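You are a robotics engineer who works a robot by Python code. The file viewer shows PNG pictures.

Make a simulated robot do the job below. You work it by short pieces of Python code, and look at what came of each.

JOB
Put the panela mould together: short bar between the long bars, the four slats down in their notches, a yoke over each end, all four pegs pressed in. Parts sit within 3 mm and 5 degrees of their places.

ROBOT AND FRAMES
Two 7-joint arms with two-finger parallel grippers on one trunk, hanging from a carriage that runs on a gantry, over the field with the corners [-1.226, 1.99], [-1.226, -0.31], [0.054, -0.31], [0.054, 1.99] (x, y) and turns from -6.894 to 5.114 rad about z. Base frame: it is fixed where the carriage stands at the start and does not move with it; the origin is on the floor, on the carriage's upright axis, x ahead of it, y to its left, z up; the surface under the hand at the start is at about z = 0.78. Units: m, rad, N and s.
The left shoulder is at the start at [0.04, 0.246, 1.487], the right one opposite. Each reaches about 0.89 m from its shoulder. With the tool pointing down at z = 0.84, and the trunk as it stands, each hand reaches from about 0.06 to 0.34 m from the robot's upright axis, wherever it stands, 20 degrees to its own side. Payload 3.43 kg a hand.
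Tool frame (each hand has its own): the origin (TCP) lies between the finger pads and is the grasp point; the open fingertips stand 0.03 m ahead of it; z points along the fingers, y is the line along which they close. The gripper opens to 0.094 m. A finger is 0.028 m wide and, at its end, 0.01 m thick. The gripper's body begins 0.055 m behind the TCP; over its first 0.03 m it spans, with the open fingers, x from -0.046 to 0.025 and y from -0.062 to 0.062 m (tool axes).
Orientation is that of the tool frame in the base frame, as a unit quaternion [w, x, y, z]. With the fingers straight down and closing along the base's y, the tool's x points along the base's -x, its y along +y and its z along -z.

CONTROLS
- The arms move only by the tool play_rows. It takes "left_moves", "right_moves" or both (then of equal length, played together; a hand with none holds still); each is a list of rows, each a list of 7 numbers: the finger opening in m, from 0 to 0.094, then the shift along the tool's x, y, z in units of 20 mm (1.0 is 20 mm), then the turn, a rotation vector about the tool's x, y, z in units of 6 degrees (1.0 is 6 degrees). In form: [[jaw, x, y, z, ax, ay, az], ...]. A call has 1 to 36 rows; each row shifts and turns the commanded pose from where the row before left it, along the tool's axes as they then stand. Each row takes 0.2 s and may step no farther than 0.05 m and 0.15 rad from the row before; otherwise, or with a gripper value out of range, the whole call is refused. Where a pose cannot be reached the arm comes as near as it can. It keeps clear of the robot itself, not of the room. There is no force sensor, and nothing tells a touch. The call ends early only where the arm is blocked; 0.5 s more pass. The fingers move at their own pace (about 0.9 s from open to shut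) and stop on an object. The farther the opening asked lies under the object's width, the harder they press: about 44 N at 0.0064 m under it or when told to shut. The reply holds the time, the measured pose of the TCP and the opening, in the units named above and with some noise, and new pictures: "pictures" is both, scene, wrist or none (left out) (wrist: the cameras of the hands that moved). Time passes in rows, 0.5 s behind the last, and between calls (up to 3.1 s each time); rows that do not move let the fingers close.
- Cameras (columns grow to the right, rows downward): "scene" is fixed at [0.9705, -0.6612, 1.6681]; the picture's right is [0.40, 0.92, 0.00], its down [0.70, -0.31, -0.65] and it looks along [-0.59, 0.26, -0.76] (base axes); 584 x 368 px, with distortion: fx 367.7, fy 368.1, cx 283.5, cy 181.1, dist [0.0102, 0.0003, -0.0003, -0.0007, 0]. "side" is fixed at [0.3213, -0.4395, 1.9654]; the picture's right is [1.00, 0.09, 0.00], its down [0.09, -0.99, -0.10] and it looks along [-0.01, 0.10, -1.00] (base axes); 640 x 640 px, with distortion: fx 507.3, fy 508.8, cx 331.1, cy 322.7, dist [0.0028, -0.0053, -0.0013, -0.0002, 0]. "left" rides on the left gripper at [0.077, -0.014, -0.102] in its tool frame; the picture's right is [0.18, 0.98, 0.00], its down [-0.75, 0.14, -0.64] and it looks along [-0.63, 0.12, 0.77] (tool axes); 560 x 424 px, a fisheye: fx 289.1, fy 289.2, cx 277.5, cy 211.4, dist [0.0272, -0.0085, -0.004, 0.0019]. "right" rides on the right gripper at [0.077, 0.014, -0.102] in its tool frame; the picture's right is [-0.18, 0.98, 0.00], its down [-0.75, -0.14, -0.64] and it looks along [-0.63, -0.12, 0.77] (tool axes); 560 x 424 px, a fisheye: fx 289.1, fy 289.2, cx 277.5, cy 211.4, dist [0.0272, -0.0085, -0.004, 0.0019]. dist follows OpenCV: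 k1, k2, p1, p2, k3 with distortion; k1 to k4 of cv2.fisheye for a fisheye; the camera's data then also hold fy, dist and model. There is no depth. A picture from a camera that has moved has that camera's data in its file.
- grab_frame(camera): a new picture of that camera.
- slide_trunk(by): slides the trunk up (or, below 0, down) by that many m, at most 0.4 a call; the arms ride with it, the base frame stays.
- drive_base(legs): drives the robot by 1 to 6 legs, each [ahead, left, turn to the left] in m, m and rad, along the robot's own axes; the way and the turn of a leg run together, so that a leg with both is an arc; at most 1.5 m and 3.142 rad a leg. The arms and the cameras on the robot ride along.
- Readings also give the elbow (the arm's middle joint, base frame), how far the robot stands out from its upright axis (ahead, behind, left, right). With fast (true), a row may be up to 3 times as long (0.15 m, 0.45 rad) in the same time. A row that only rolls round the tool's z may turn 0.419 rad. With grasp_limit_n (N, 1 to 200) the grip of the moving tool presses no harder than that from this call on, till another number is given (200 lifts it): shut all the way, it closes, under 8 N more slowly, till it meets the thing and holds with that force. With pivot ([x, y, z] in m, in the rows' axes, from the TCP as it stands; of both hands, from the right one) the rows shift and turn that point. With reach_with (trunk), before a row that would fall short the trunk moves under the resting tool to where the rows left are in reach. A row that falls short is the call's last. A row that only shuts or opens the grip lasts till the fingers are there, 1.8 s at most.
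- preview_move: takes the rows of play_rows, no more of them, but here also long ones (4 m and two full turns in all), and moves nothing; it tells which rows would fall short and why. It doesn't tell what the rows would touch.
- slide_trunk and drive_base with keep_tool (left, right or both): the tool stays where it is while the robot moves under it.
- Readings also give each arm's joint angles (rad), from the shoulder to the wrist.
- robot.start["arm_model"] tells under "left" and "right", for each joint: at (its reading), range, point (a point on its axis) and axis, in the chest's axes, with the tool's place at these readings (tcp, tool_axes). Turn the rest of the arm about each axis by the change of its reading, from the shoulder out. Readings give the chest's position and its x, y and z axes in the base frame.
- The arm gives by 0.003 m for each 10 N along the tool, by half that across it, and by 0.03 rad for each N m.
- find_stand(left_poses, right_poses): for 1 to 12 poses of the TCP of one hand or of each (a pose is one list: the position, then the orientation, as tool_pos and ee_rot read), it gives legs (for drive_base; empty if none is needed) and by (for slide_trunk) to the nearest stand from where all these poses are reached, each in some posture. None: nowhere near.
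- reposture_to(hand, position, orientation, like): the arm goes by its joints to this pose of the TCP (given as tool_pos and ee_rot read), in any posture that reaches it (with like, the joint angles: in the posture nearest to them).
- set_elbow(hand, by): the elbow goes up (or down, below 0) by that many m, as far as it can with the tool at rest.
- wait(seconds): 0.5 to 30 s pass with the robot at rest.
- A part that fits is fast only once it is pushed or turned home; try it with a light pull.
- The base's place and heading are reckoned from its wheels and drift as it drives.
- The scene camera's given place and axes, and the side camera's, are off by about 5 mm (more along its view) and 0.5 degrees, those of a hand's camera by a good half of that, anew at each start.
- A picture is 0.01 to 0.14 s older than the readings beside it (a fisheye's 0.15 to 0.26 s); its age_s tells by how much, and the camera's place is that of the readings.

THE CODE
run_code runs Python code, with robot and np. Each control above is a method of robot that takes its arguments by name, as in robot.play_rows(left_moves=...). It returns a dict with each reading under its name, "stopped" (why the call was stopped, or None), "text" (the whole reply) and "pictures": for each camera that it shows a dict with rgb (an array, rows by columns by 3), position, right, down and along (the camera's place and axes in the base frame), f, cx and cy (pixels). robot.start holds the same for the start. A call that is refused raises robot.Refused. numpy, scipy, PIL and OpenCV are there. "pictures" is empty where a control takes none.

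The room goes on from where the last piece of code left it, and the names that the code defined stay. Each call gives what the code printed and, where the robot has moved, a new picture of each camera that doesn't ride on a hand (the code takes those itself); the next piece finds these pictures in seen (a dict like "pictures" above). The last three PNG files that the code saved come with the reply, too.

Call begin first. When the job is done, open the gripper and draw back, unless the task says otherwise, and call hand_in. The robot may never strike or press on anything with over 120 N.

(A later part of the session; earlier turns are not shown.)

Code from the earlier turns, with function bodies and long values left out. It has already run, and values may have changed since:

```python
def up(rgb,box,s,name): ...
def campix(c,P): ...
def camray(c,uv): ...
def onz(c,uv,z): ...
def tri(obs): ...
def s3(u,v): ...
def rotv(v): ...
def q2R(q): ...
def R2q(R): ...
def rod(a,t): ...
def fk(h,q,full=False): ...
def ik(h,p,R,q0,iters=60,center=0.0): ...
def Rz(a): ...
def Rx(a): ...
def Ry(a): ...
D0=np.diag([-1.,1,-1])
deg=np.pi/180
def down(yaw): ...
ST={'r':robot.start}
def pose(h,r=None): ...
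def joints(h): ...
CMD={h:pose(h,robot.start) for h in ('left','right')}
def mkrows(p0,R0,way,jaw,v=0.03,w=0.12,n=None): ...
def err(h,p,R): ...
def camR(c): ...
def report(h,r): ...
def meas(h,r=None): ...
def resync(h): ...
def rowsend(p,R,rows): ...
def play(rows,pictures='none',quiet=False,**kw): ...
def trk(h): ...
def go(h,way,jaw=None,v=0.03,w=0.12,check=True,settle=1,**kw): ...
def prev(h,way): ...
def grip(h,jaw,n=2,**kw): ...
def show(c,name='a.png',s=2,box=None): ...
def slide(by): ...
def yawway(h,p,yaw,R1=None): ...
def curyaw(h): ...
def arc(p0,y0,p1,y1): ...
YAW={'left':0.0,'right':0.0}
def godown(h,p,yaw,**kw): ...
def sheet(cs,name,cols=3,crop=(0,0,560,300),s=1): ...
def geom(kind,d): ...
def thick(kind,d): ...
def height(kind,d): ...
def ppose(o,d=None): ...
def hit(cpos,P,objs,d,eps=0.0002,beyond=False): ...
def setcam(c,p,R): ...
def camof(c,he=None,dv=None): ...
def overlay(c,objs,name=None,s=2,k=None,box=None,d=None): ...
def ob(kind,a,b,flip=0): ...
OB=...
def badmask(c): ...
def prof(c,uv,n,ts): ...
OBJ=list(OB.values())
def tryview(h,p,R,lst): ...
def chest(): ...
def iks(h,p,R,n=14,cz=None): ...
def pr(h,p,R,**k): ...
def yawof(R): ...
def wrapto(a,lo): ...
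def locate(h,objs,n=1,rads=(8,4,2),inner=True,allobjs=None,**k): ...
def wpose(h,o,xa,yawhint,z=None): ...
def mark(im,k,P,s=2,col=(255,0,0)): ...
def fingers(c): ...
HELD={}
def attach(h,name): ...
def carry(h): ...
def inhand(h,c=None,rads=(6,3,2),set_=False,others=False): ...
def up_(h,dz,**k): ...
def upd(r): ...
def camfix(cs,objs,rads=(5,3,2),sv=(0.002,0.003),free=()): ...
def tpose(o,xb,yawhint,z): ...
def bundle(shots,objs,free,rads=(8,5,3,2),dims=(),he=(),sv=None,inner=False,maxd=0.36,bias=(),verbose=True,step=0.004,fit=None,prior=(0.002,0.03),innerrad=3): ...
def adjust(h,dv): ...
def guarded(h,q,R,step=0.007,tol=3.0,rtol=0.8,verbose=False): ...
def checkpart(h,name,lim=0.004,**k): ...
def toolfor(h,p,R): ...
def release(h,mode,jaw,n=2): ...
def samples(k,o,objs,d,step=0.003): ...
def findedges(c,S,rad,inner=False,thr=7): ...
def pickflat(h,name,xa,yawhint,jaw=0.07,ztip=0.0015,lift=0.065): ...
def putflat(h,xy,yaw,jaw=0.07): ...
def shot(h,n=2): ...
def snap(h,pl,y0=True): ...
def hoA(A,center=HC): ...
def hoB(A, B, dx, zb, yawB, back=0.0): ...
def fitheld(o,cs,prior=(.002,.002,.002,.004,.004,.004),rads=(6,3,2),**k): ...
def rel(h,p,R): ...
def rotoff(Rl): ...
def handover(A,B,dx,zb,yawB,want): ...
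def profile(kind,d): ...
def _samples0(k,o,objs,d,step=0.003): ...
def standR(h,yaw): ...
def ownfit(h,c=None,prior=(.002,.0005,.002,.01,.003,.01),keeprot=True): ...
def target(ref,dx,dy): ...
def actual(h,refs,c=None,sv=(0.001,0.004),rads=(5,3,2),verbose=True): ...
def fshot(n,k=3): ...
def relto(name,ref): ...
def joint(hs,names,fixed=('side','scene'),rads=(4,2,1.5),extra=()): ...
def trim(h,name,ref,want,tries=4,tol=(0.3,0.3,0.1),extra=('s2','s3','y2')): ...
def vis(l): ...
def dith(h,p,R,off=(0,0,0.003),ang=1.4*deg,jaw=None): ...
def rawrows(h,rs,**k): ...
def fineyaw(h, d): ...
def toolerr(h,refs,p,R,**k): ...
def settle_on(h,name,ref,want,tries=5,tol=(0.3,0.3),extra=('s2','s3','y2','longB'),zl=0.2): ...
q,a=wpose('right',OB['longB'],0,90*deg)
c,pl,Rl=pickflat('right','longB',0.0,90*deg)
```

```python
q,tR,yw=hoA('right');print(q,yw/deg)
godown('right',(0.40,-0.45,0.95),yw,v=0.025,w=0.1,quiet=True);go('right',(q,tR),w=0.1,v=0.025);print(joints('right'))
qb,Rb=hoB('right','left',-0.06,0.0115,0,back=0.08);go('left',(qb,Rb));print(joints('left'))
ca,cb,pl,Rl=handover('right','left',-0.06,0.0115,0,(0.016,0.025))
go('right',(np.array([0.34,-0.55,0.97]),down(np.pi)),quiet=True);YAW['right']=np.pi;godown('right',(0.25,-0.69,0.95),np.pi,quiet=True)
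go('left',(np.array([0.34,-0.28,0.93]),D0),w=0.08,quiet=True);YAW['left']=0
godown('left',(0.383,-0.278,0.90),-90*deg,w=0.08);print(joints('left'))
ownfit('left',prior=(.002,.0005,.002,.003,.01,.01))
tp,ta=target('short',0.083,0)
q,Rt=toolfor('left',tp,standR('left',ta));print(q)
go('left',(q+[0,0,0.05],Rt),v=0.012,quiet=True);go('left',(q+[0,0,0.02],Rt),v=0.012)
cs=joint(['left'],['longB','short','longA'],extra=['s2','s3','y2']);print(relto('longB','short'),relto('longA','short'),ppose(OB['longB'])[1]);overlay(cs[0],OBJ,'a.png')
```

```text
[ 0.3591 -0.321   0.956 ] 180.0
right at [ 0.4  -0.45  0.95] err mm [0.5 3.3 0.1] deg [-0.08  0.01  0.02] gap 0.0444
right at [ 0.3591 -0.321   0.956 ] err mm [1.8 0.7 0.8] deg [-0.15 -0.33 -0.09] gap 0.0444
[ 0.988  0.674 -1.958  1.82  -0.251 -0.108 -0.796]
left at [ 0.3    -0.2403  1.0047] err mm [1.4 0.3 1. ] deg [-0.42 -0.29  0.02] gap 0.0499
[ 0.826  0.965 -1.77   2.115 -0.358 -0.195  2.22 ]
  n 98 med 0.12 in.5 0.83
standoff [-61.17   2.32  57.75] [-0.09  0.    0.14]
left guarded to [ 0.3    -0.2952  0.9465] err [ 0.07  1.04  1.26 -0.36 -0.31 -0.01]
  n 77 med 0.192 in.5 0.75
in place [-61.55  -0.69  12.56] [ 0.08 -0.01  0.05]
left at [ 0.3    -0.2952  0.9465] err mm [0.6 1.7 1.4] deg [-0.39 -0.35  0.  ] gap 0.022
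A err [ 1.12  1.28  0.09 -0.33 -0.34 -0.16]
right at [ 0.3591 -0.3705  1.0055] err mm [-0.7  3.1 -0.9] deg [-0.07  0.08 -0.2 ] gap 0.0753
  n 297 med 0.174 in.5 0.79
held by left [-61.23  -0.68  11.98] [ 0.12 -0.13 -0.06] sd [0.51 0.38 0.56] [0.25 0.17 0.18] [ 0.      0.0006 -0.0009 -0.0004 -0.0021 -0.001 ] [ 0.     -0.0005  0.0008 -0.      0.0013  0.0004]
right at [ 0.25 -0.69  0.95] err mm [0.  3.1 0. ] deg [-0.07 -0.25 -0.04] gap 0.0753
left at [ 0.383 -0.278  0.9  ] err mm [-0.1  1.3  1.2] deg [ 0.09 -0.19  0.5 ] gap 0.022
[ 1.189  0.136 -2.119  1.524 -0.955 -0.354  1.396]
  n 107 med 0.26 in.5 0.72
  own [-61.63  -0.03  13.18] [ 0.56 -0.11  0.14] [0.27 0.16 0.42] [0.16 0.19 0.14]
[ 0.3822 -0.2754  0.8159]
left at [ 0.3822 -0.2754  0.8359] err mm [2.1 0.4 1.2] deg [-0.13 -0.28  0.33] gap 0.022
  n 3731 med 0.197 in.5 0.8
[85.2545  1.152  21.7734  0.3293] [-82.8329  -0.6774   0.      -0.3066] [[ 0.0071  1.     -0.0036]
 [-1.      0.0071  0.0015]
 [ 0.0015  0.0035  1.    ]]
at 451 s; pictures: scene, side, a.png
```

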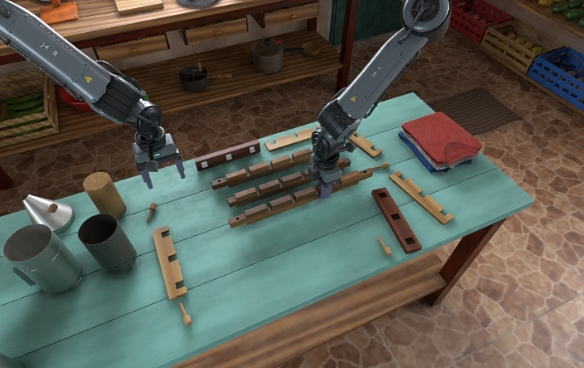

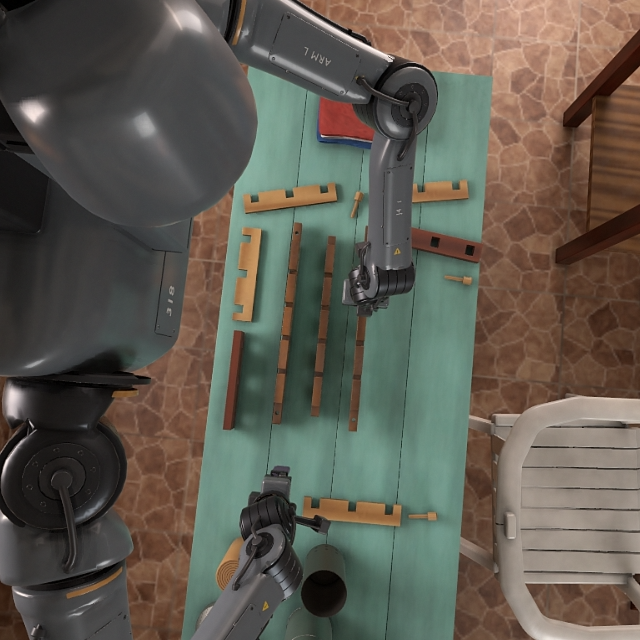

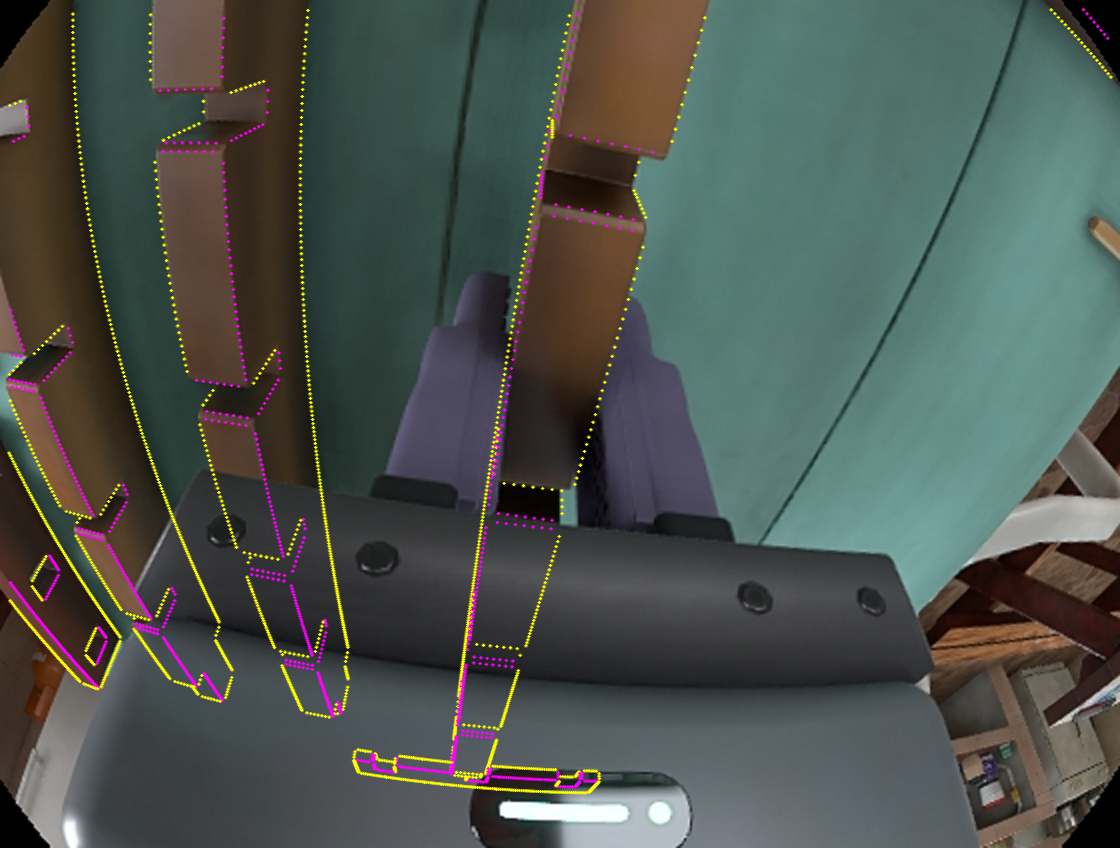

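```python
rawrows('left',[[0,0,0,0,0,0.5/6],[0]*6])
go('left',(CMD['left'][0]+np.array([-0.0016,-0.0014,-0.016]),CMD['left'][1]),v=0.008,quiet=True)
ex=('s2','s3','y2','longA')
settle_on('left','longB','short',(83,-0.3),extra=ex,tries=8,tol=(0.3,0.35))
release('left','stand',0.04);up_('left',0.06,v=0.012,quiet=True)
cs=[shot('left')]
YAW['left']=-90*deg
for p,yw in(((0.30,-0.22,0.88),-90),((0.30,-0.34,0.88),-90),((0.32,-0.34,0.89),0),((0.32,-0.24,0.89),0)):
    godown('left',p,yw*deg,quiet=True);cs.append(shot('left'))
godown('left',(0.30,-0.08,0.96),0,quiet=True)
for p,yw in(((0.30,-0.48,0.88),90),((0.32,-0.46,0.89),0)):
    godown('right',(p[0],p[1],0.93),yw*deg,quiet=True);godown('right',p,yw*deg,quiet=True);cs.append(shot('right'))
godown('right',(0.3,-0.66,0.95),0,quiet=True)
cs+=[fshot('side'),fshot('scene')]
B3=['short','longA','longB']
bundle(cs,OBJ,[OB[k] for k in B3+['s2','y1']],fit=[OB[k] for k in B3+['s2','y1','y2','s3','s1','s4']],rads=(5,3,2),sv=(0.001,0.004),inner=True,step=0.004)
print(relto('longA','short'),relto('longB','short'),OB['short']['v'])
for c in cs:print(c['h'],np.round(c['dv'][:3]*1000,2),np.round(c['dv'][3:]/deg,2))
overlay(cs[3],OBJ,'a.png');overlay(cs[5],OBJ,'b.png')
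```

```text
n 3648 med 0.199 in.5 0.81
rel err [ 0.18 -0.14  5.23 -0.08]
  n 3647 med 0.204 in.5 0.81
rel err [-0.47 -0.61  0.75 -0.07]
  n 3656 med 0.198 in.5 0.81
rel err [-0.69  0.11  0.53 -0.15]
  n 3659 med 0.202 in.5 0.8
rel err [-0.99  0.27  0.44 -0.1 ]
left at [ 0.3815 -0.2765  0.8138] err mm [0.6 1.2 3.1] deg [ 0.02 -0.16  0.38] gap 0.022
  n 3674 med 0.209 in.5 0.81
rel err [-0.61  0.67  0.62 -0.02]
left at [ 0.3818 -0.2768  0.8165] err mm [1.4 1.  3.2] deg [ 0.05 -0.21  0.44] gap 0.022
left at [ 0.3818 -0.2768  0.8135] err mm [1.4 0.9 3.6] deg [ 0.08 -0.11  0.41] gap 0.022
  n 3666 med 0.205 in.5 0.8
rel err [ 0.07  0.7   0.36 -0.04]
  n 3649 med 0.2 in.5 0.8
rel err [ 0.79  0.23 -0.09 -0.09]
  n 3674 med 0.203 in.5 0.8
rel err [ 0.83  1.19 -0.41 -0.11]
  n 3647 med 0.201 in.5 0.81
rel err [ 0.04  0.42 -0.26 -0.11]
left at [ 0.381  -0.2779  0.8136] err mm [2.3 3.2 1.9] deg [-0.   -0.16  0.4 ] gap 0.0399
left at [ 0.3  -0.34  0.88] err mm [3.3 0.  0.2] deg [-0.23 -0.12 -0.01] gap 0.0399
right at [ 0.3  -0.66  0.95] err mm [-0.8  3.9  4.2] deg [ 0.04 -0.3  -0.21] gap 0.0753
  n 7909 med 0.194 in.5 0.81
[-82.6655  -0.6279   0.      -0.3277] [83.1498  0.8839  0.     -0.2501] [ 0.2992 -0.3373 -1.5694]
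left [1.57 2.34 1.28] [-0.03 -0.02  0.32]
left [2.45 0.09 0.37] [-0.13 -0.16 -0.07]
left [2.77 0.14 0.68] [-0.12 -0.06 -0.07]
left [0.97 2.02 0.51] [ 0.11 -0.15  0.35]
left [0.18 1.53 1.76] [ 0.05 -0.09  0.26]
right [-0.85  2.    1.04] [-0.05  0.02 -0.18]
right [-0.77  2.45  1.24] [-0.01 -0.25 -0.22]
side [-0.06 -0.66 -0.49] [ 0.03  0.   -0.  ]
scene [ 0.58 -0.66 -0.55] [ 0.02  0.04 -0.03]
at 494 s; pictures: scene, side, a.png, b.png
```

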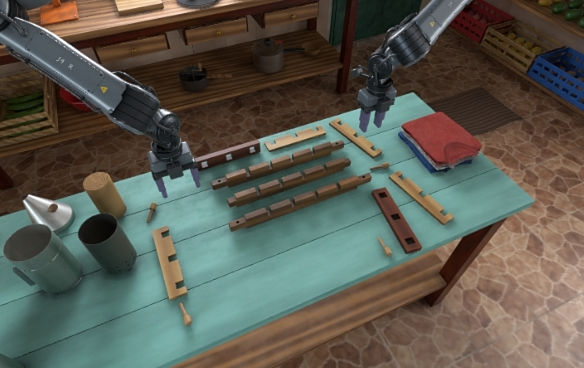

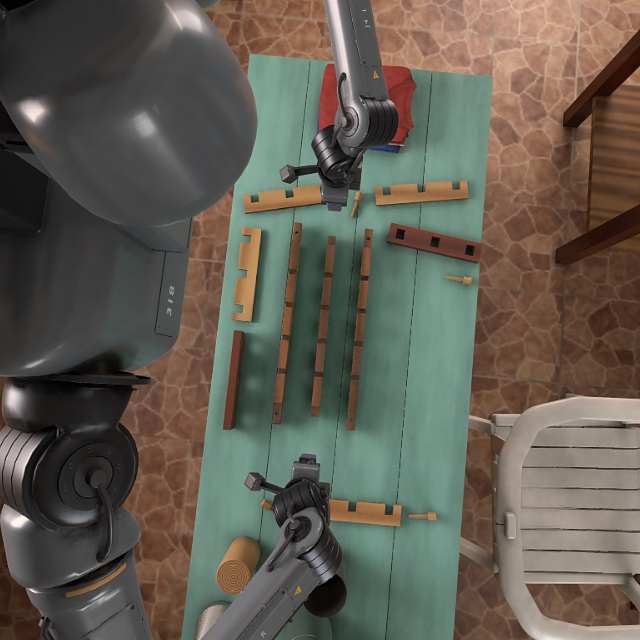

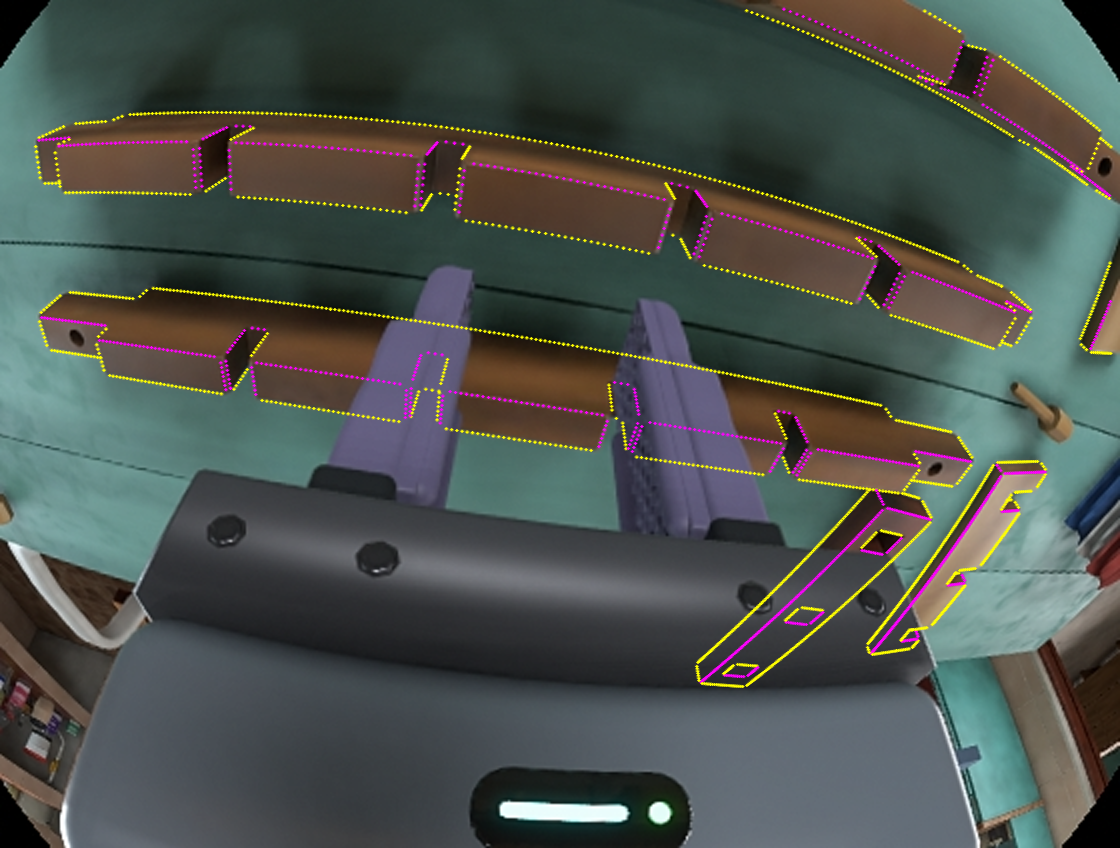

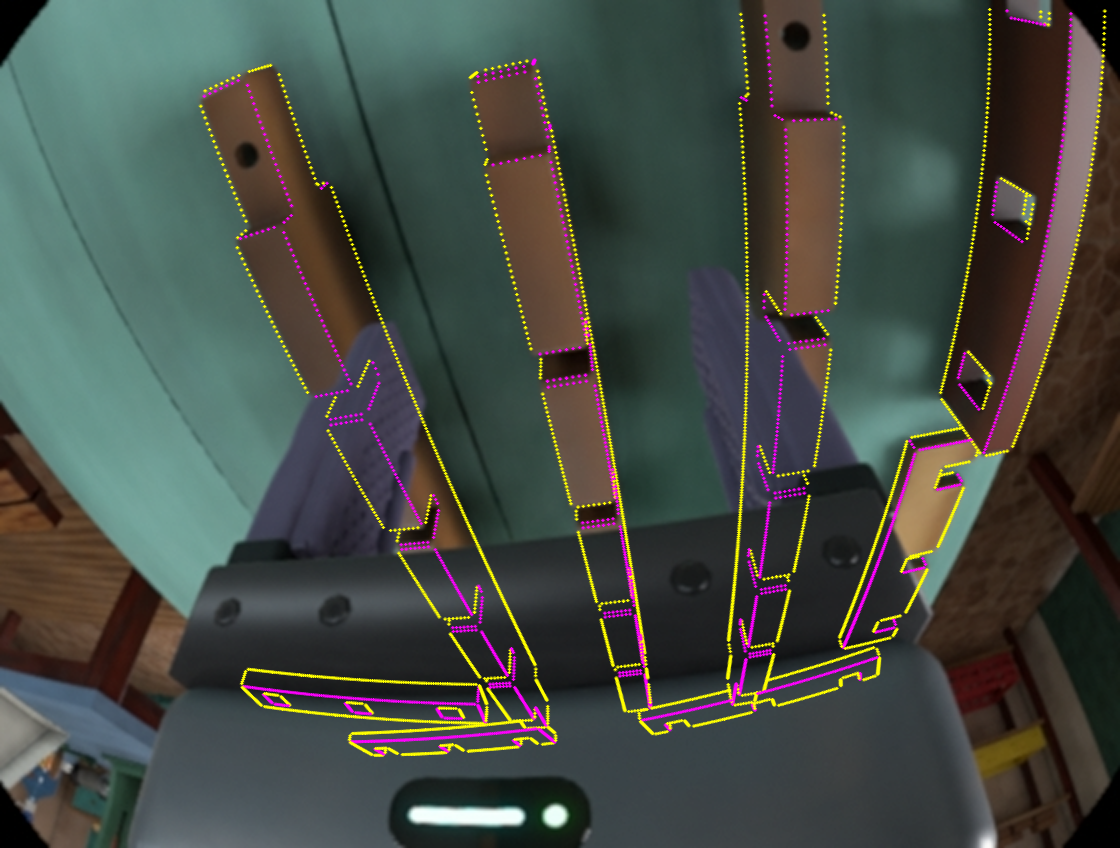

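```python
def sync(h,rot=False):
    e=trk(h);adjust(h,np.r_[e[:3]*1e-3,e[3:]*deg if rot else np.zeros(3)])
cS,cD=cs[-1],cs[-2]
print('cup',tri([(cS,(101,228)),(cD,(324,591))]),'wood',tri([(cS,(97,181)),(cD,(233,576))]),'jug',tri([(cS,(27,243)),(cD,(305,655))]))
sync('left');sync('right')
adjust('left',np.r_[0,0,0,0,-0.1*deg,0.15*deg]);adjust('right',np.r_[0,0,0,0,-0.15*deg,-0.15*deg])
q,a=wpose('right',OB['s3'],-0.0415,0);print(q,a/deg,prev('right',[(np.r_[q[:2],0.9],down(a)),(q,down(a))]),joints('right'))
```

```text
cup [ 0.355  -0.8581  0.9423] wood [ 0.1746 -0.857   0.9196] jug [ 0.3297 -1.0003  0.9351]
[ 0.4449 -0.7463  0.8118] 0.4727929482688093 every row is in reach [ 0.672  1.276 -1.491  2.054 -0.925 -0.555  2.147]
at 494 s; pictures: scene, side
```

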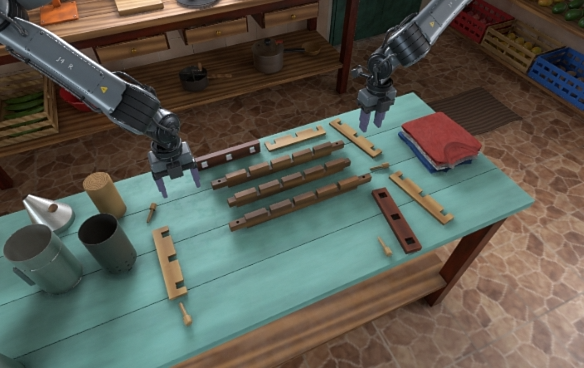

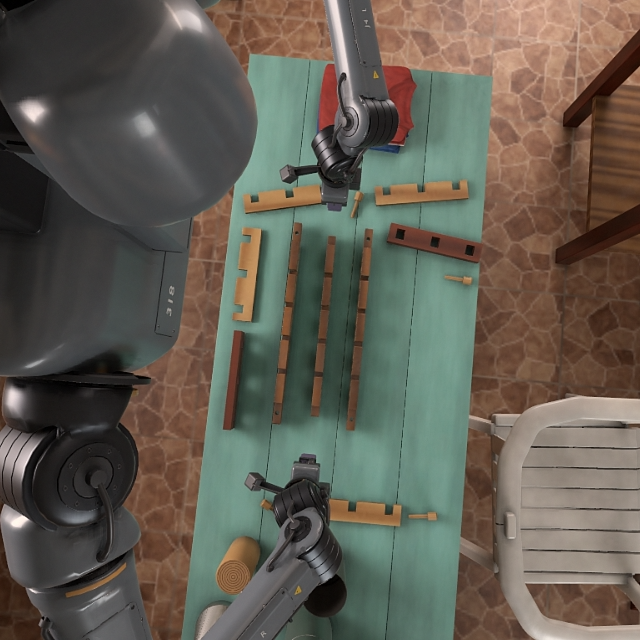

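```python
YAW['right']=0;godown('right',(0.44,-0.72,0.93),0,quiet=True);sync('right')
c,pl,Rl=pickflat('right','s3',-0.0415,0,ztip=0.0012);print(joints('right'));snap('right',[pl[0],0,(pl[2]+0.0262)/2])
q,tR,yw=hoA('right');print(q,yw/deg)
godown('right',(0.44,-0.62,0.92),0,v=0.025,quiet=True);godown('right',(0.36,-0.52,0.94),yw,v=0.025,w=0.13,quiet=True);go('right',(q,tR),w=0.1,v=0.025);print(joints('right'));sync('right')
godown('left',(0.36,-0.10,0.98),-180*deg,jaw=0.04,quiet=True)
qb,Rb=hoB('right','left',0.0415,0.0115,-np.pi,back=0.08);go('left',(qb,Rb));print(joints('left'));sync('left')
cl=shot('left');overlay(cl,OBJ,'a.png')
```

```text
n 186 med 0.369 in.5 0.56
   slat [ 0.4033 -0.7477] 180.77 moved [-0.1 -1. ] 0.3 sd [0.13 0.12 1.98]
  n 204 med 0.51 in.5 0.49
   slat [ 0.4038 -0.7468] 180.54 moved [0.5 0.9] -0.23 sd [0.1 0.1 1.7]
right guarded to [ 0.4453 -0.7464  0.8113] err [ 1.43  0.09 -0.6   0.02 -0.12  0.29]
  n 185 med 0.897 in.5 0.34
   slat [ 0.4045 -0.7464] 180.3 moved [0.7 0.3] -0.24 sd [0.11 0.09 1.61]
right at [ 0.4453 -0.7464  0.8113] err mm [ 1.9 -0.4 -0. ] deg [-0.04 -0.02 -0.01] gap 0.044
right at [ 0.4453 -0.7464  0.8763] err mm [-0.8 -0.8 -2.2] deg [-0.05  0.01 -0.  ] gap 0.044
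  n 141 med 0.21 in.5 0.82
  in hand [41.81 -0.09 25.27] d [ 1.01 -0.43 -0.93] drot [-0.69  0.19  0.07] sd [0.19 0.09 0.44] [0.69 0.22 0.12]
[ 0.773  0.986 -1.466  1.285 -0.892 -0.234  1.751]
[ 0.3182 -0.3232  0.9582] 180.0
right at [ 0.3182 -0.3232  0.9582] err mm [ 2.2 -0.9 -2.6] deg [-0.28 -0.12  0.32] gap 0.044
[ 0.86   0.737 -1.869  1.904 -0.283 -0.188 -0.885]
left at [ 0.4037 -0.2412  1.0021] err mm [-1.   1.6 -0.6] deg [-0.42 -0.07  0.12] gap 0.0399
[ 1.058  0.838 -1.857  1.874 -0.387  0.021 -0.792]
at 525 s; pictures: scene, side, a.png
```

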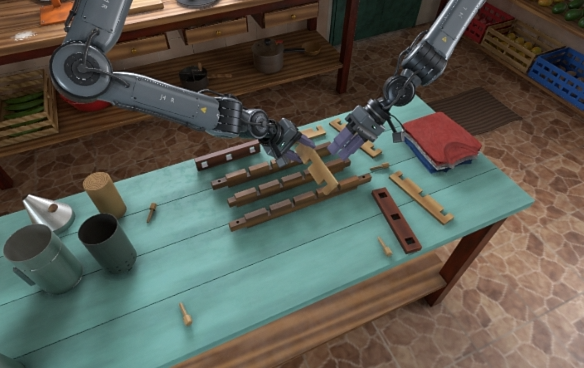

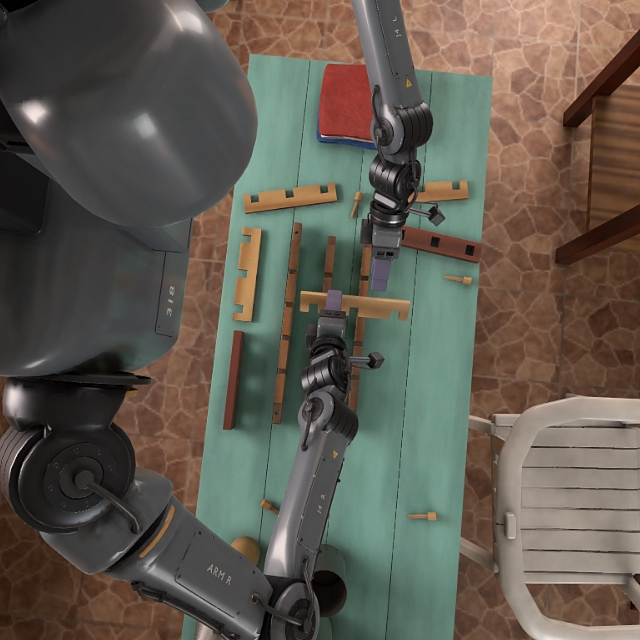

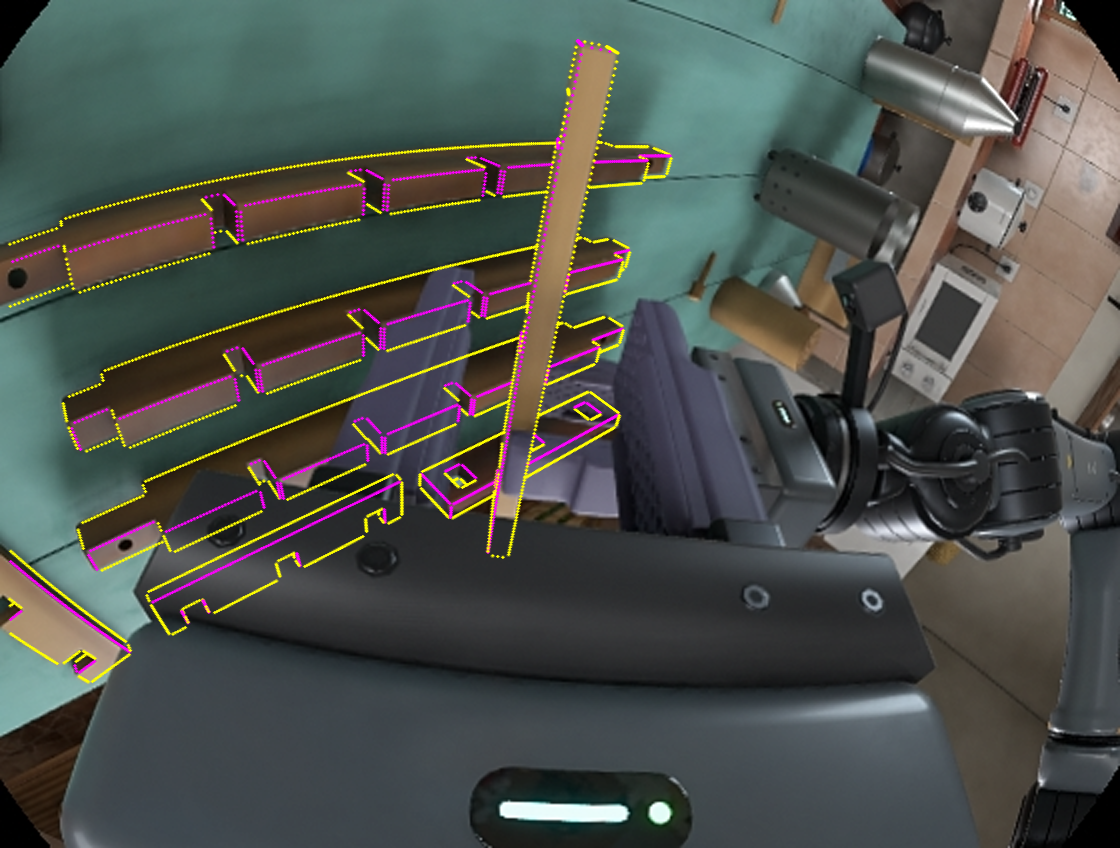

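```python
def takeinhand(B,cb):
    p,R=ppose(OB[HELD[B]['name']]);tp,tR=CMD[B];dv=cb['dv'];tp=tp+dv[:3];tR=rotv(dv[3:])@tR
    HELD[B].update(p=tR.T@(p-tp),R=tR.T@R);print('  in hand',np.round(HELD[B]['p']*1000,2),rotoff(HELD[B]['R']))
ca,cb,pl,Rl=handover('right','left',0.0415,0.0115,-np.pi,(0.008,0.017));takeinhand('left',cb);overlay(ca,OBJ,'a.png')
go('right',(np.array([0.34,-0.55,0.97]),down(np.pi)),quiet=True);YAW['right']=np.pi;godown('right',(0.36,-0.62,0.97),np.pi,quiet=True)
def notchpts(s):
    out=[]
    for k in('longA','short','longB'):
        p,R=ppose(OB[k]);out.append(p+s*R[:,0]*np.sign(R[1,0]))
    return np.array(out)
def slattarget(s,w=0.5):
    P=notchpts(s);a=np.arctan2(P[2,1]-P[0,1],P[2,0]-P[0,0]);b=np.mean([target(k,0,0)[1]-np.pi/2 for k in B3]);a=w*a+(1-w)*b
    ex=np.array([np.cos(a),np.sin(a),0]);ey=np.array([-ex[1],ex[0],0]);Q=P-np.outer([-.083,0,.083],ex);m=Q.mean(0);u=(Q-m)@ex;v=(Q-m)@ey
    return m+ex*(u.max()+u.min())/2+ey*(v.max()+v.min())/2,a
def slaterr(name,s):
    p,R=ppose(OB[name]);X=R[:,0]*np.sign(R[0,0]);P=notchpts(s);E=np.array([p+t*X for t in(-.083,0,.083)])-P
    tp,ta=slattarget(s);yw=(np.arctan2(X[1],X[0])-ta)/deg
    print('  slat-notch dx',np.round(E[:,0]*1000,2),'dy',np.round(E[:,1]*1000,2),'dz',np.round(E[:,2]*1000,1),'yaw',round(yw,2),'roll',round(R[1,2]/deg,2))
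    return (p-tp),yw,E
go('left',(np.array([0.35,-0.24,0.93]),down(-np.pi)),w=0.08,quiet=True);YAW['left']=-np.pi;sync('left');print(joints('left'))
ownfit('left',prior=(.001,.0005,.0004,.01,.003,.01))
tp,ta=slattarget(0.1125);q,Rt=toolfor('left',tp,standR('left',ta));print(tp,ta/deg,q)
go('left',(q+[0,0,0.075],Rt),v=0.015,quiet=True);sync('left');go('left',(q+[0,0,0.052],Rt),v=0.01)
cs=joint(['left'],['s3']+B3,extra=['s2','y2','y1']);slaterr('s3',0.1125);overlay(cs[0],OBJ,'b.png');print(cs[0]['dv'])
```

```text
n 111 med 0.203 in.5 0.76
standoff [-42.9   -0.35  58.46] [-0.   -0.    0.05]
left guarded to [ 0.4037 -0.2975  0.9453] err [ 1.49  0.47 -0.04 -0.37 -0.08  0.14]
  n 126 med 0.279 in.5 0.77
in place [-41.08  -0.24  12.18] [ 0.21 -0.03  0.  ]
left at [ 0.4037 -0.2975  0.9453] err mm [ 1.5  0.5 -0. ] deg [-0.37 -0.08  0.14] gap 0.0138
A err [ 0.03  0.04  0.07 -0.42 -0.14  0.3 ]
  n 223 med 0.255 in.5 0.74
held by left [-41.17   0.65  11.35] [ 0.34 -0.16 -0.03] sd [0.51 0.39 0.57] [0.25 0.19 0.2 ] [ 0.0001 -0.0002 -0.0008 -0.0013  0.0002 -0.001 ] [-0.     -0.0001  0.0007 -0.0002  0.0007  0.0009]
  in hand [-41.13   0.08  11.75] [ 0.35 -0.16  0.04]
[ 1.107  0.34  -1.946  1.751 -1.107 -0.522 -0.194]
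  n 73 med 0.173 in.5 0.81
  own [-42.49  -0.03  11.78] [ 0.42 -0.08  0.09] [0.14 0.23 0.38] [0.17 0.15 0.15]
[ 0.2996 -0.2247  0.8026] 0.24390568709216928 [ 0.342  -0.2244  0.8145]
left at [ 0.342  -0.2244  0.8665] err mm [ 0.7 -0.7  0.3] deg [ 0.02  0.14 -0.16] gap 0.0138
  n 4520 med 0.187 in.5 0.83
  slat-notch dx [-1.38 -0.41 -0.98] dy [1.55 1.01 0.36] dz [52.1 52.2 52.3] yaw -0.05 roll 0.02
[-0.0008  0.0009  0.0005 -0.0013  0.0027 -0.0026]
at 543 s; pictures: scene, side, a.png, b.png
```

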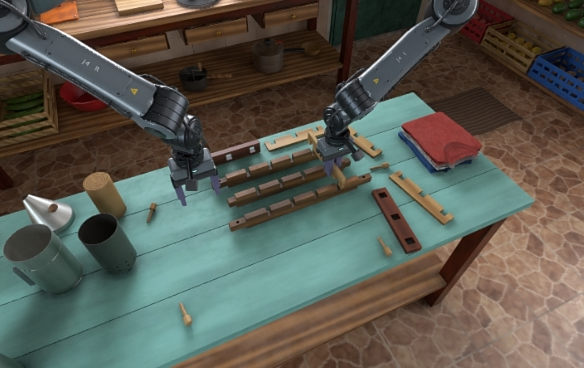

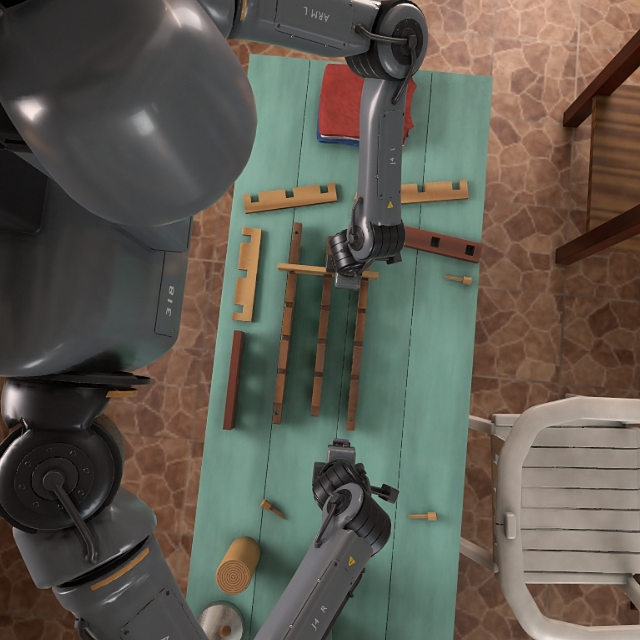

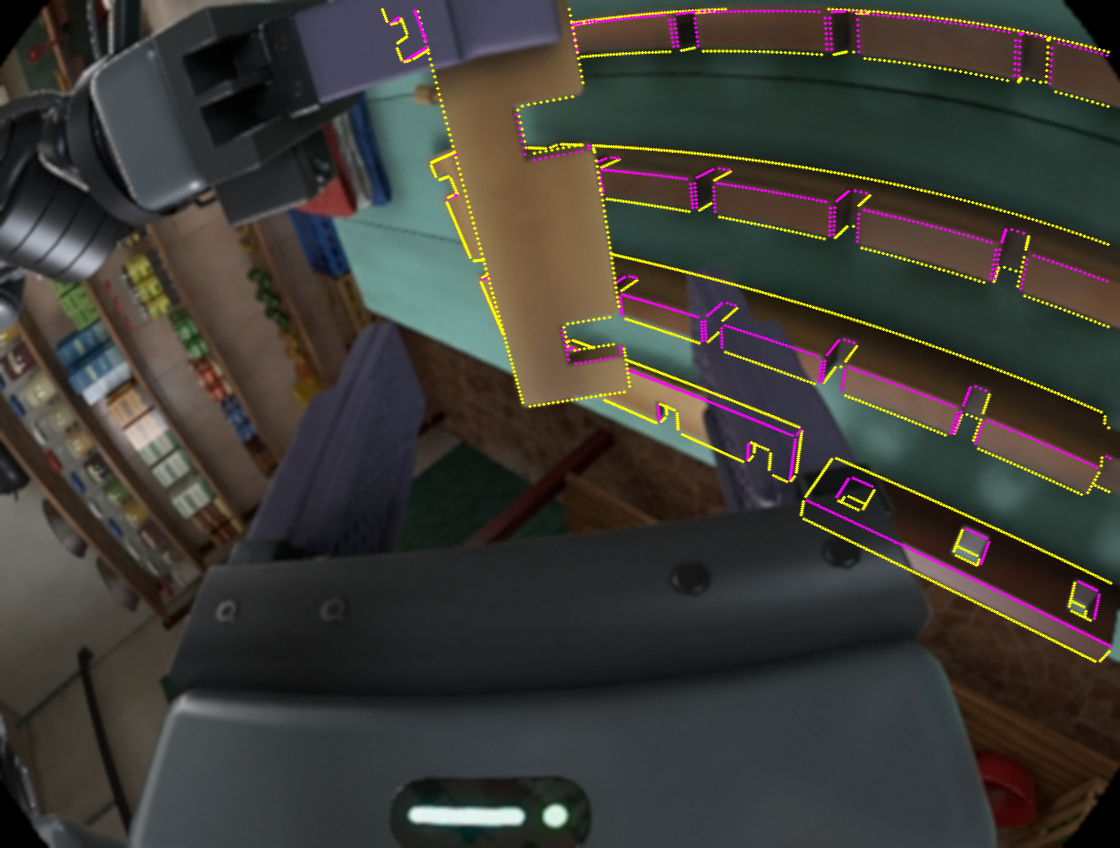

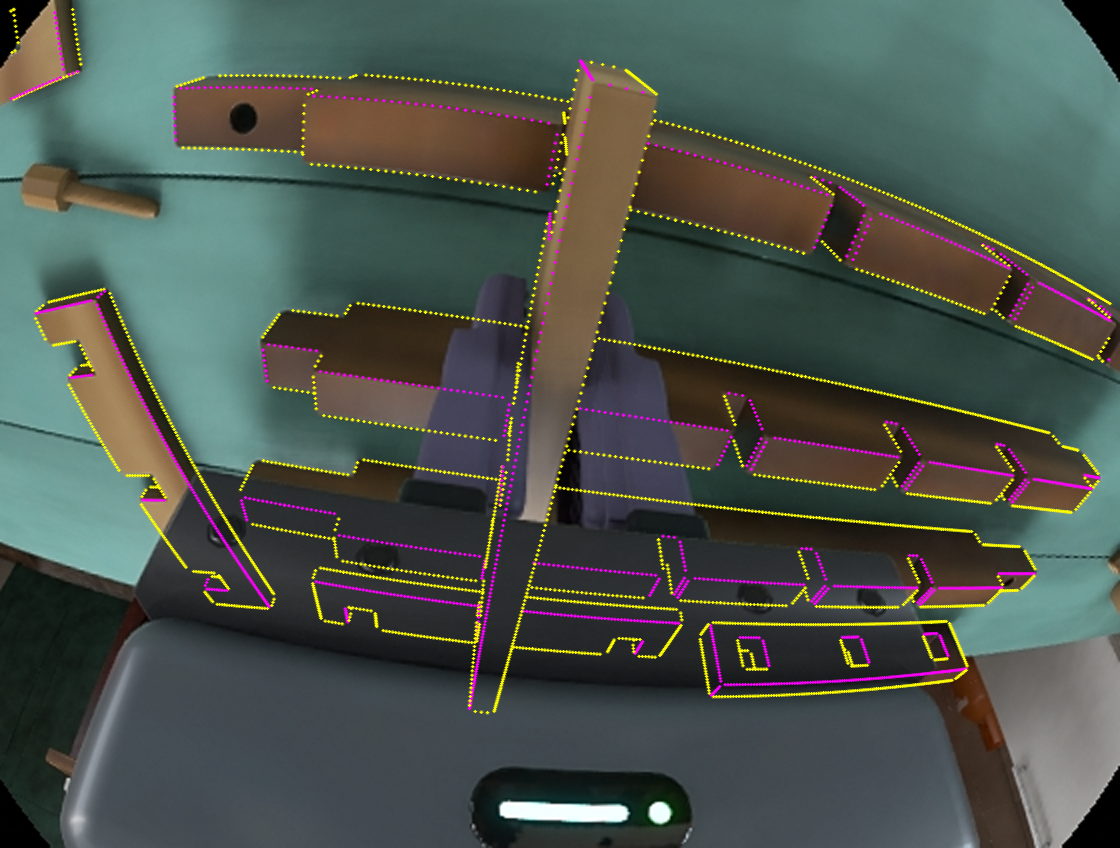

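```python
c=cs[0];p,R=ppose(OB['s3']);tp,tR=CMD['left'];dv=c['dv'];print((rotv(dv[3:])@tR).T@(p-tp-dv[:3]))
overlay(c,OBJ,'a.png',10,box=(260,15,350,105))
show(cb,'b.png',10,(260,15,350,105))
```

```text
[-0.0425  0.0001  0.0121]
at 543 s; pictures: a.png, b.png
```

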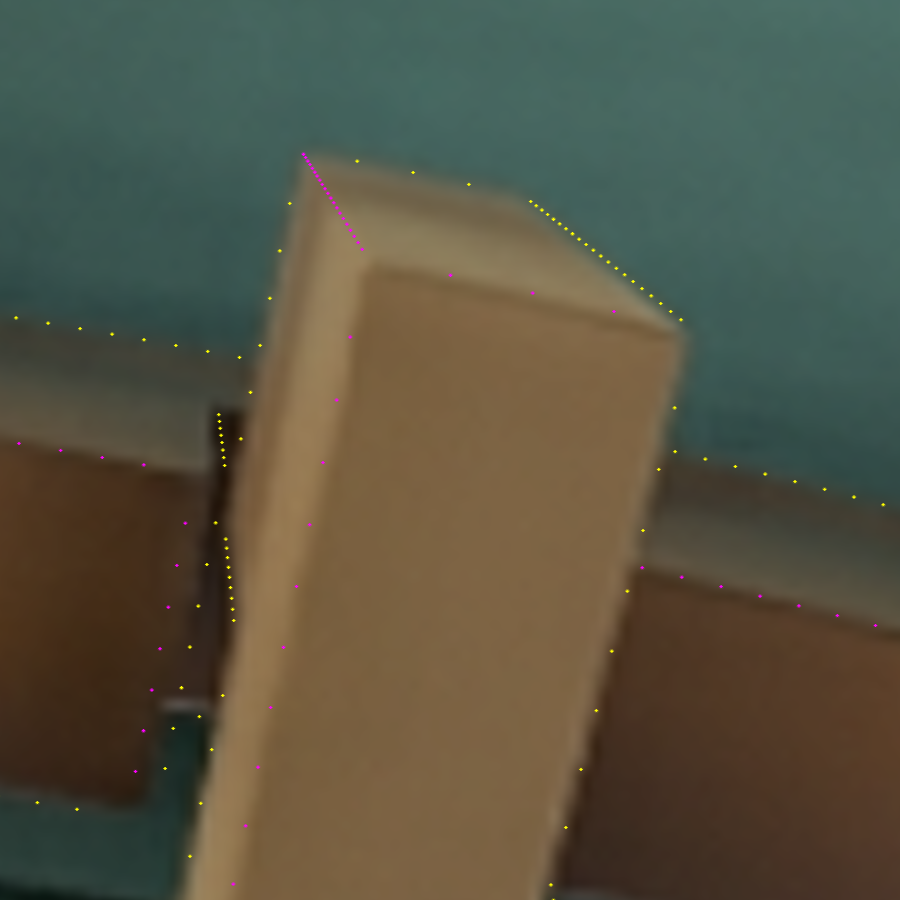

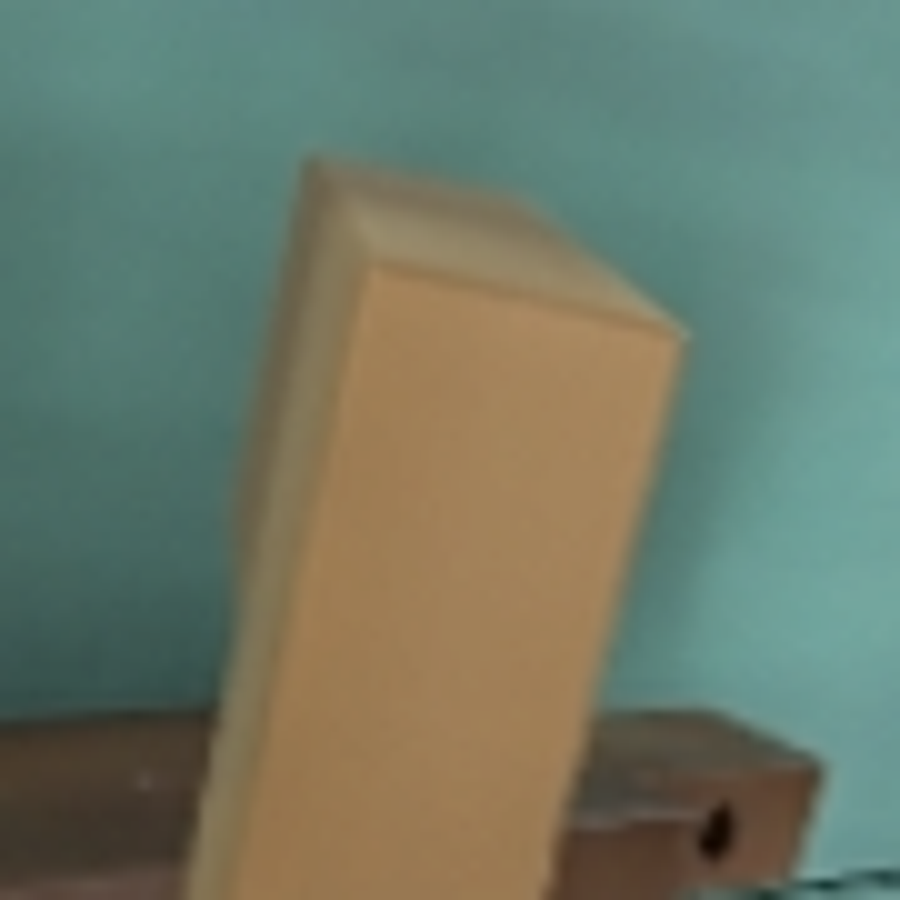

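```python
EXTRA=['s2','y2','y1']
def slatstep(h,name,s,dz,tries=0,tol=0.4,gain=0.8,step=0.006,last=None):
    for i in range(tries+1):
        e,yw,E=last
        p,R=CMD[h];d=-gain*e;d[2]=dz-e[2]
        if abs(d[2])<0.0015 and i>0: go(h,(p+d+[0,0,0.003],R),quiet=True);go(h,(p+d,R),quiet=True)
        else:
            if np.abs(d[:2]).max()>0.0003:d0=np.r_[d[:2],0];go(h,(p+d0,R),quiet=True,settle=0)
            sync(h);guarded(h,CMD[h][0]+[0,0,d[2]],R,step=step,tol=2.8)
        cs=joint([h],[name]+B3,extra=[k for k in EXTRA if k!=name],rads=(3,2,1.5));last=slaterr(name,s)
        if np.abs(last[0][:2]).max()<tol*1e-3:break
    ST['cs']=cs;return last
last=slaterr('s3',0.1125)
last=slatstep('left','s3',0.1125,0.0475,tries=4,last=last)
last=slatstep('left','s3',0.1125,0.039,last=last,step=0.0045,gain=0.5)
print(relto('longA','short'),relto('longB','short'));overlay(ST['cs'][0],OBJ,'a.png')
```

```text
slat-notch dx [-1.38 -0.41 -0.98] dy [1.55 1.01 0.36] dz [52.1 52.2 52.3] yaw -0.05 roll 0.02
left guarded to [ 0.343  -0.225   0.8626] err [-0.13 -0.49 -1.42  0.06  0.17 -0.14]
  n 4510 med 0.189 in.5 0.82
  slat-notch dx [-0.17  0.9   0.19] dy [ 1.04  0.43 -0.04] dz [47.8 47.9 47.9] yaw -0.02 roll 0.01
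  n 4521 med 0.19 in.5 0.81
  slat-notch dx [-1.05 -0.04 -0.88] dy [ 0.39 -0.29 -0.88] dz [47.7 47.7 47.8] yaw -0.09 roll 0.0
  n 4498 med 0.187 in.5 0.82
  slat-notch dx [0.28 1.33 0.61] dy [ 1.13  0.45 -0.02] dz [47.4 47.5 47.5] yaw -0.03 roll 0.02
  n 4523 med 0.191 in.5 0.82
  slat-notch dx [-1.18 -0.2  -0.88] dy [-0.22 -0.77 -1.34] dz [47.4 47.4 47.5] yaw -0.03 roll 0.05
  n 4500 med 0.188 in.5 0.81
  slat-notch dx [-0.1   0.98  0.29] dy [ 0.48 -0.13 -0.62] dz [47.5 47.5 47.6] yaw -0.02 roll 0.03
left guarded to [ 0.3433 -0.2263  0.8526] err [ 0.16  1.44 -0.33  0.11  0.17 -0.03]
  n 4481 med 0.195 in.5 0.81
  slat-notch dx [0.36 1.02 0.27] dy [ 0.78  0.03 -0.7 ] dz [37.9 38.1 38.2] yaw -0.16 roll -0.01
[-82.8634  -0.7783   0.      -0.2621] [83.3302  0.7698  0.     -0.2135]
at 554 s; pictures: scene, side, a.png
```

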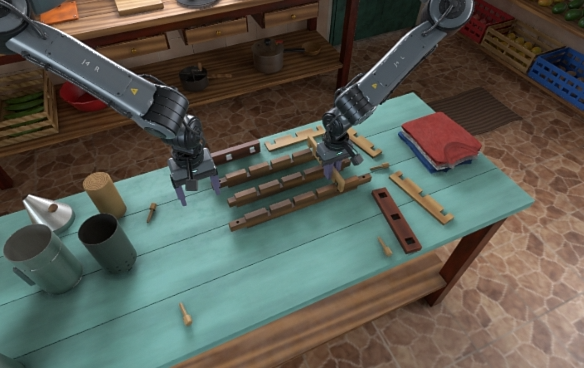

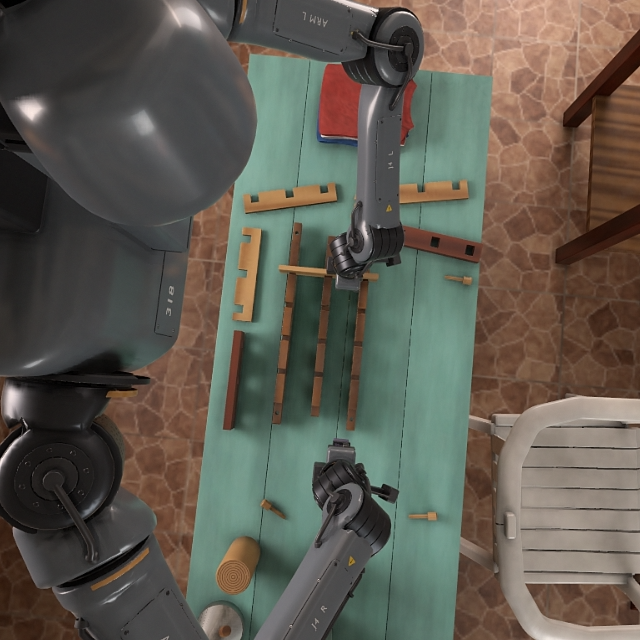

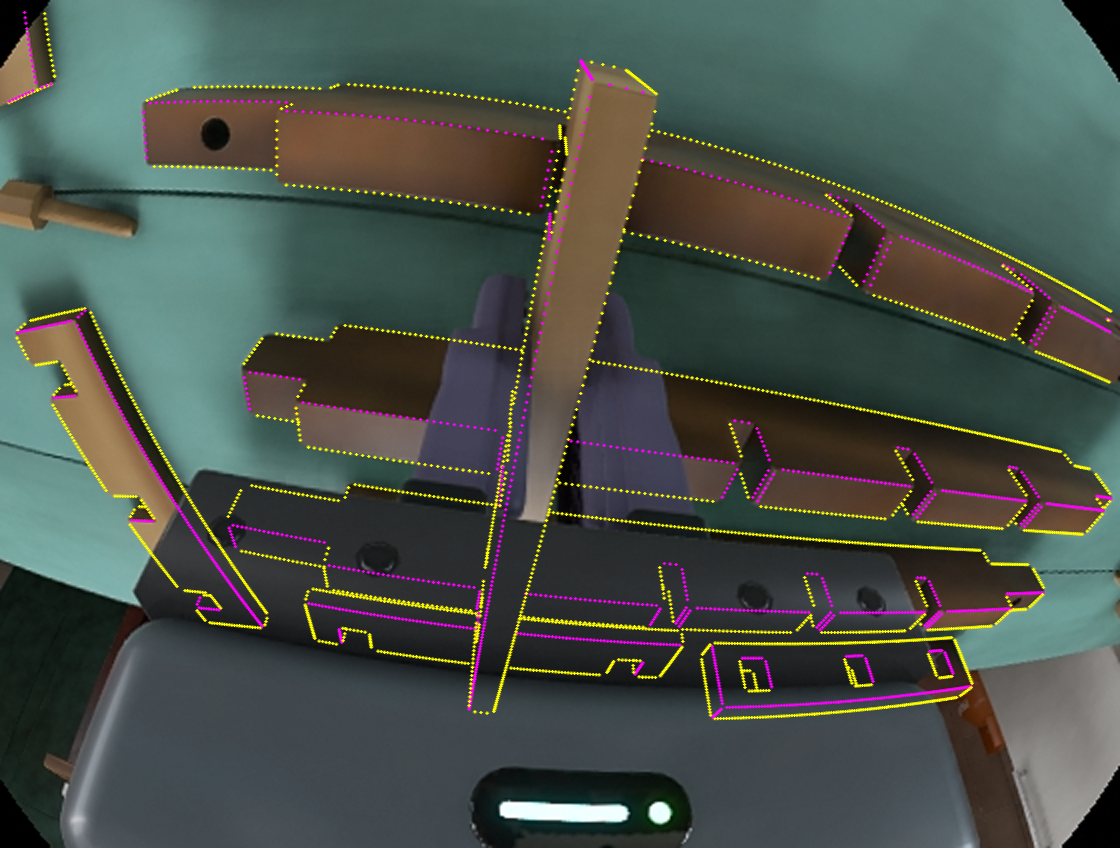

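```python
last=slatstep('left','s3',0.1125,0.026,last=last,step=0.006,gain=0.7)
last=slatstep('left','s3',0.1125,0.016,last=last,step=0.005,gain=0.6)
print(relto('longA','short'),relto('longB','short'))
last=slatstep('left','s3',0.1125,0.001,last=last,step=0.005,gain=0.3)
print(relto('longA','short'),relto('longB','short'));overlay(ST['cs'][0],OBJ,'a.png');show(ST['cs'][2],'b.png',6,(200,130,400,250))
```

```text
left guarded to [ 0.3431 -0.2251  0.8405] err [-1.01 -0.56 -0.62  0.02  0.2  -0.01]
  n 4412 med 0.192 in.5 0.8
  slat-notch dx [-0.51  0.22 -0.44] dy [ 0.52 -0.38 -1.18] dz [25.6 25.7 25.9] yaw -0.21 roll 0.01
left guarded to [ 0.343  -0.2257  0.8304] err [-0.75  1.43  0.43 -0.19 -0.07  0.1 ]
  n 4352 med 0.193 in.5 0.8
  slat-notch dx [-0.13  0.13 -0.23] dy [ 0.76  0.23 -0.45] dz [16.  16.2 16.4] yaw -0.03 roll 0.15
[-83.1721  -0.8638   0.      -0.2166] [83.0528  1.0211  0.     -0.1525]
left guarded to [ 0.3421 -0.2242  0.8157] err [ 1.06 -1.68  0.07 -0.22 -0.14  0.13]
  n 4342 med 0.182 in.5 0.81
  slat-notch dx [ 0.44  0.28 -0.13] dy [-0.04 -0.26 -0.17] dz [1.2 1.3 1.4] yaw 0.18 roll 0.15
[-83.3476  -0.6946   0.      -0.0968] [83.1154  0.3874  0.     -0.1521]
at 563 s; pictures: scene, side, a.png, b.png
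```

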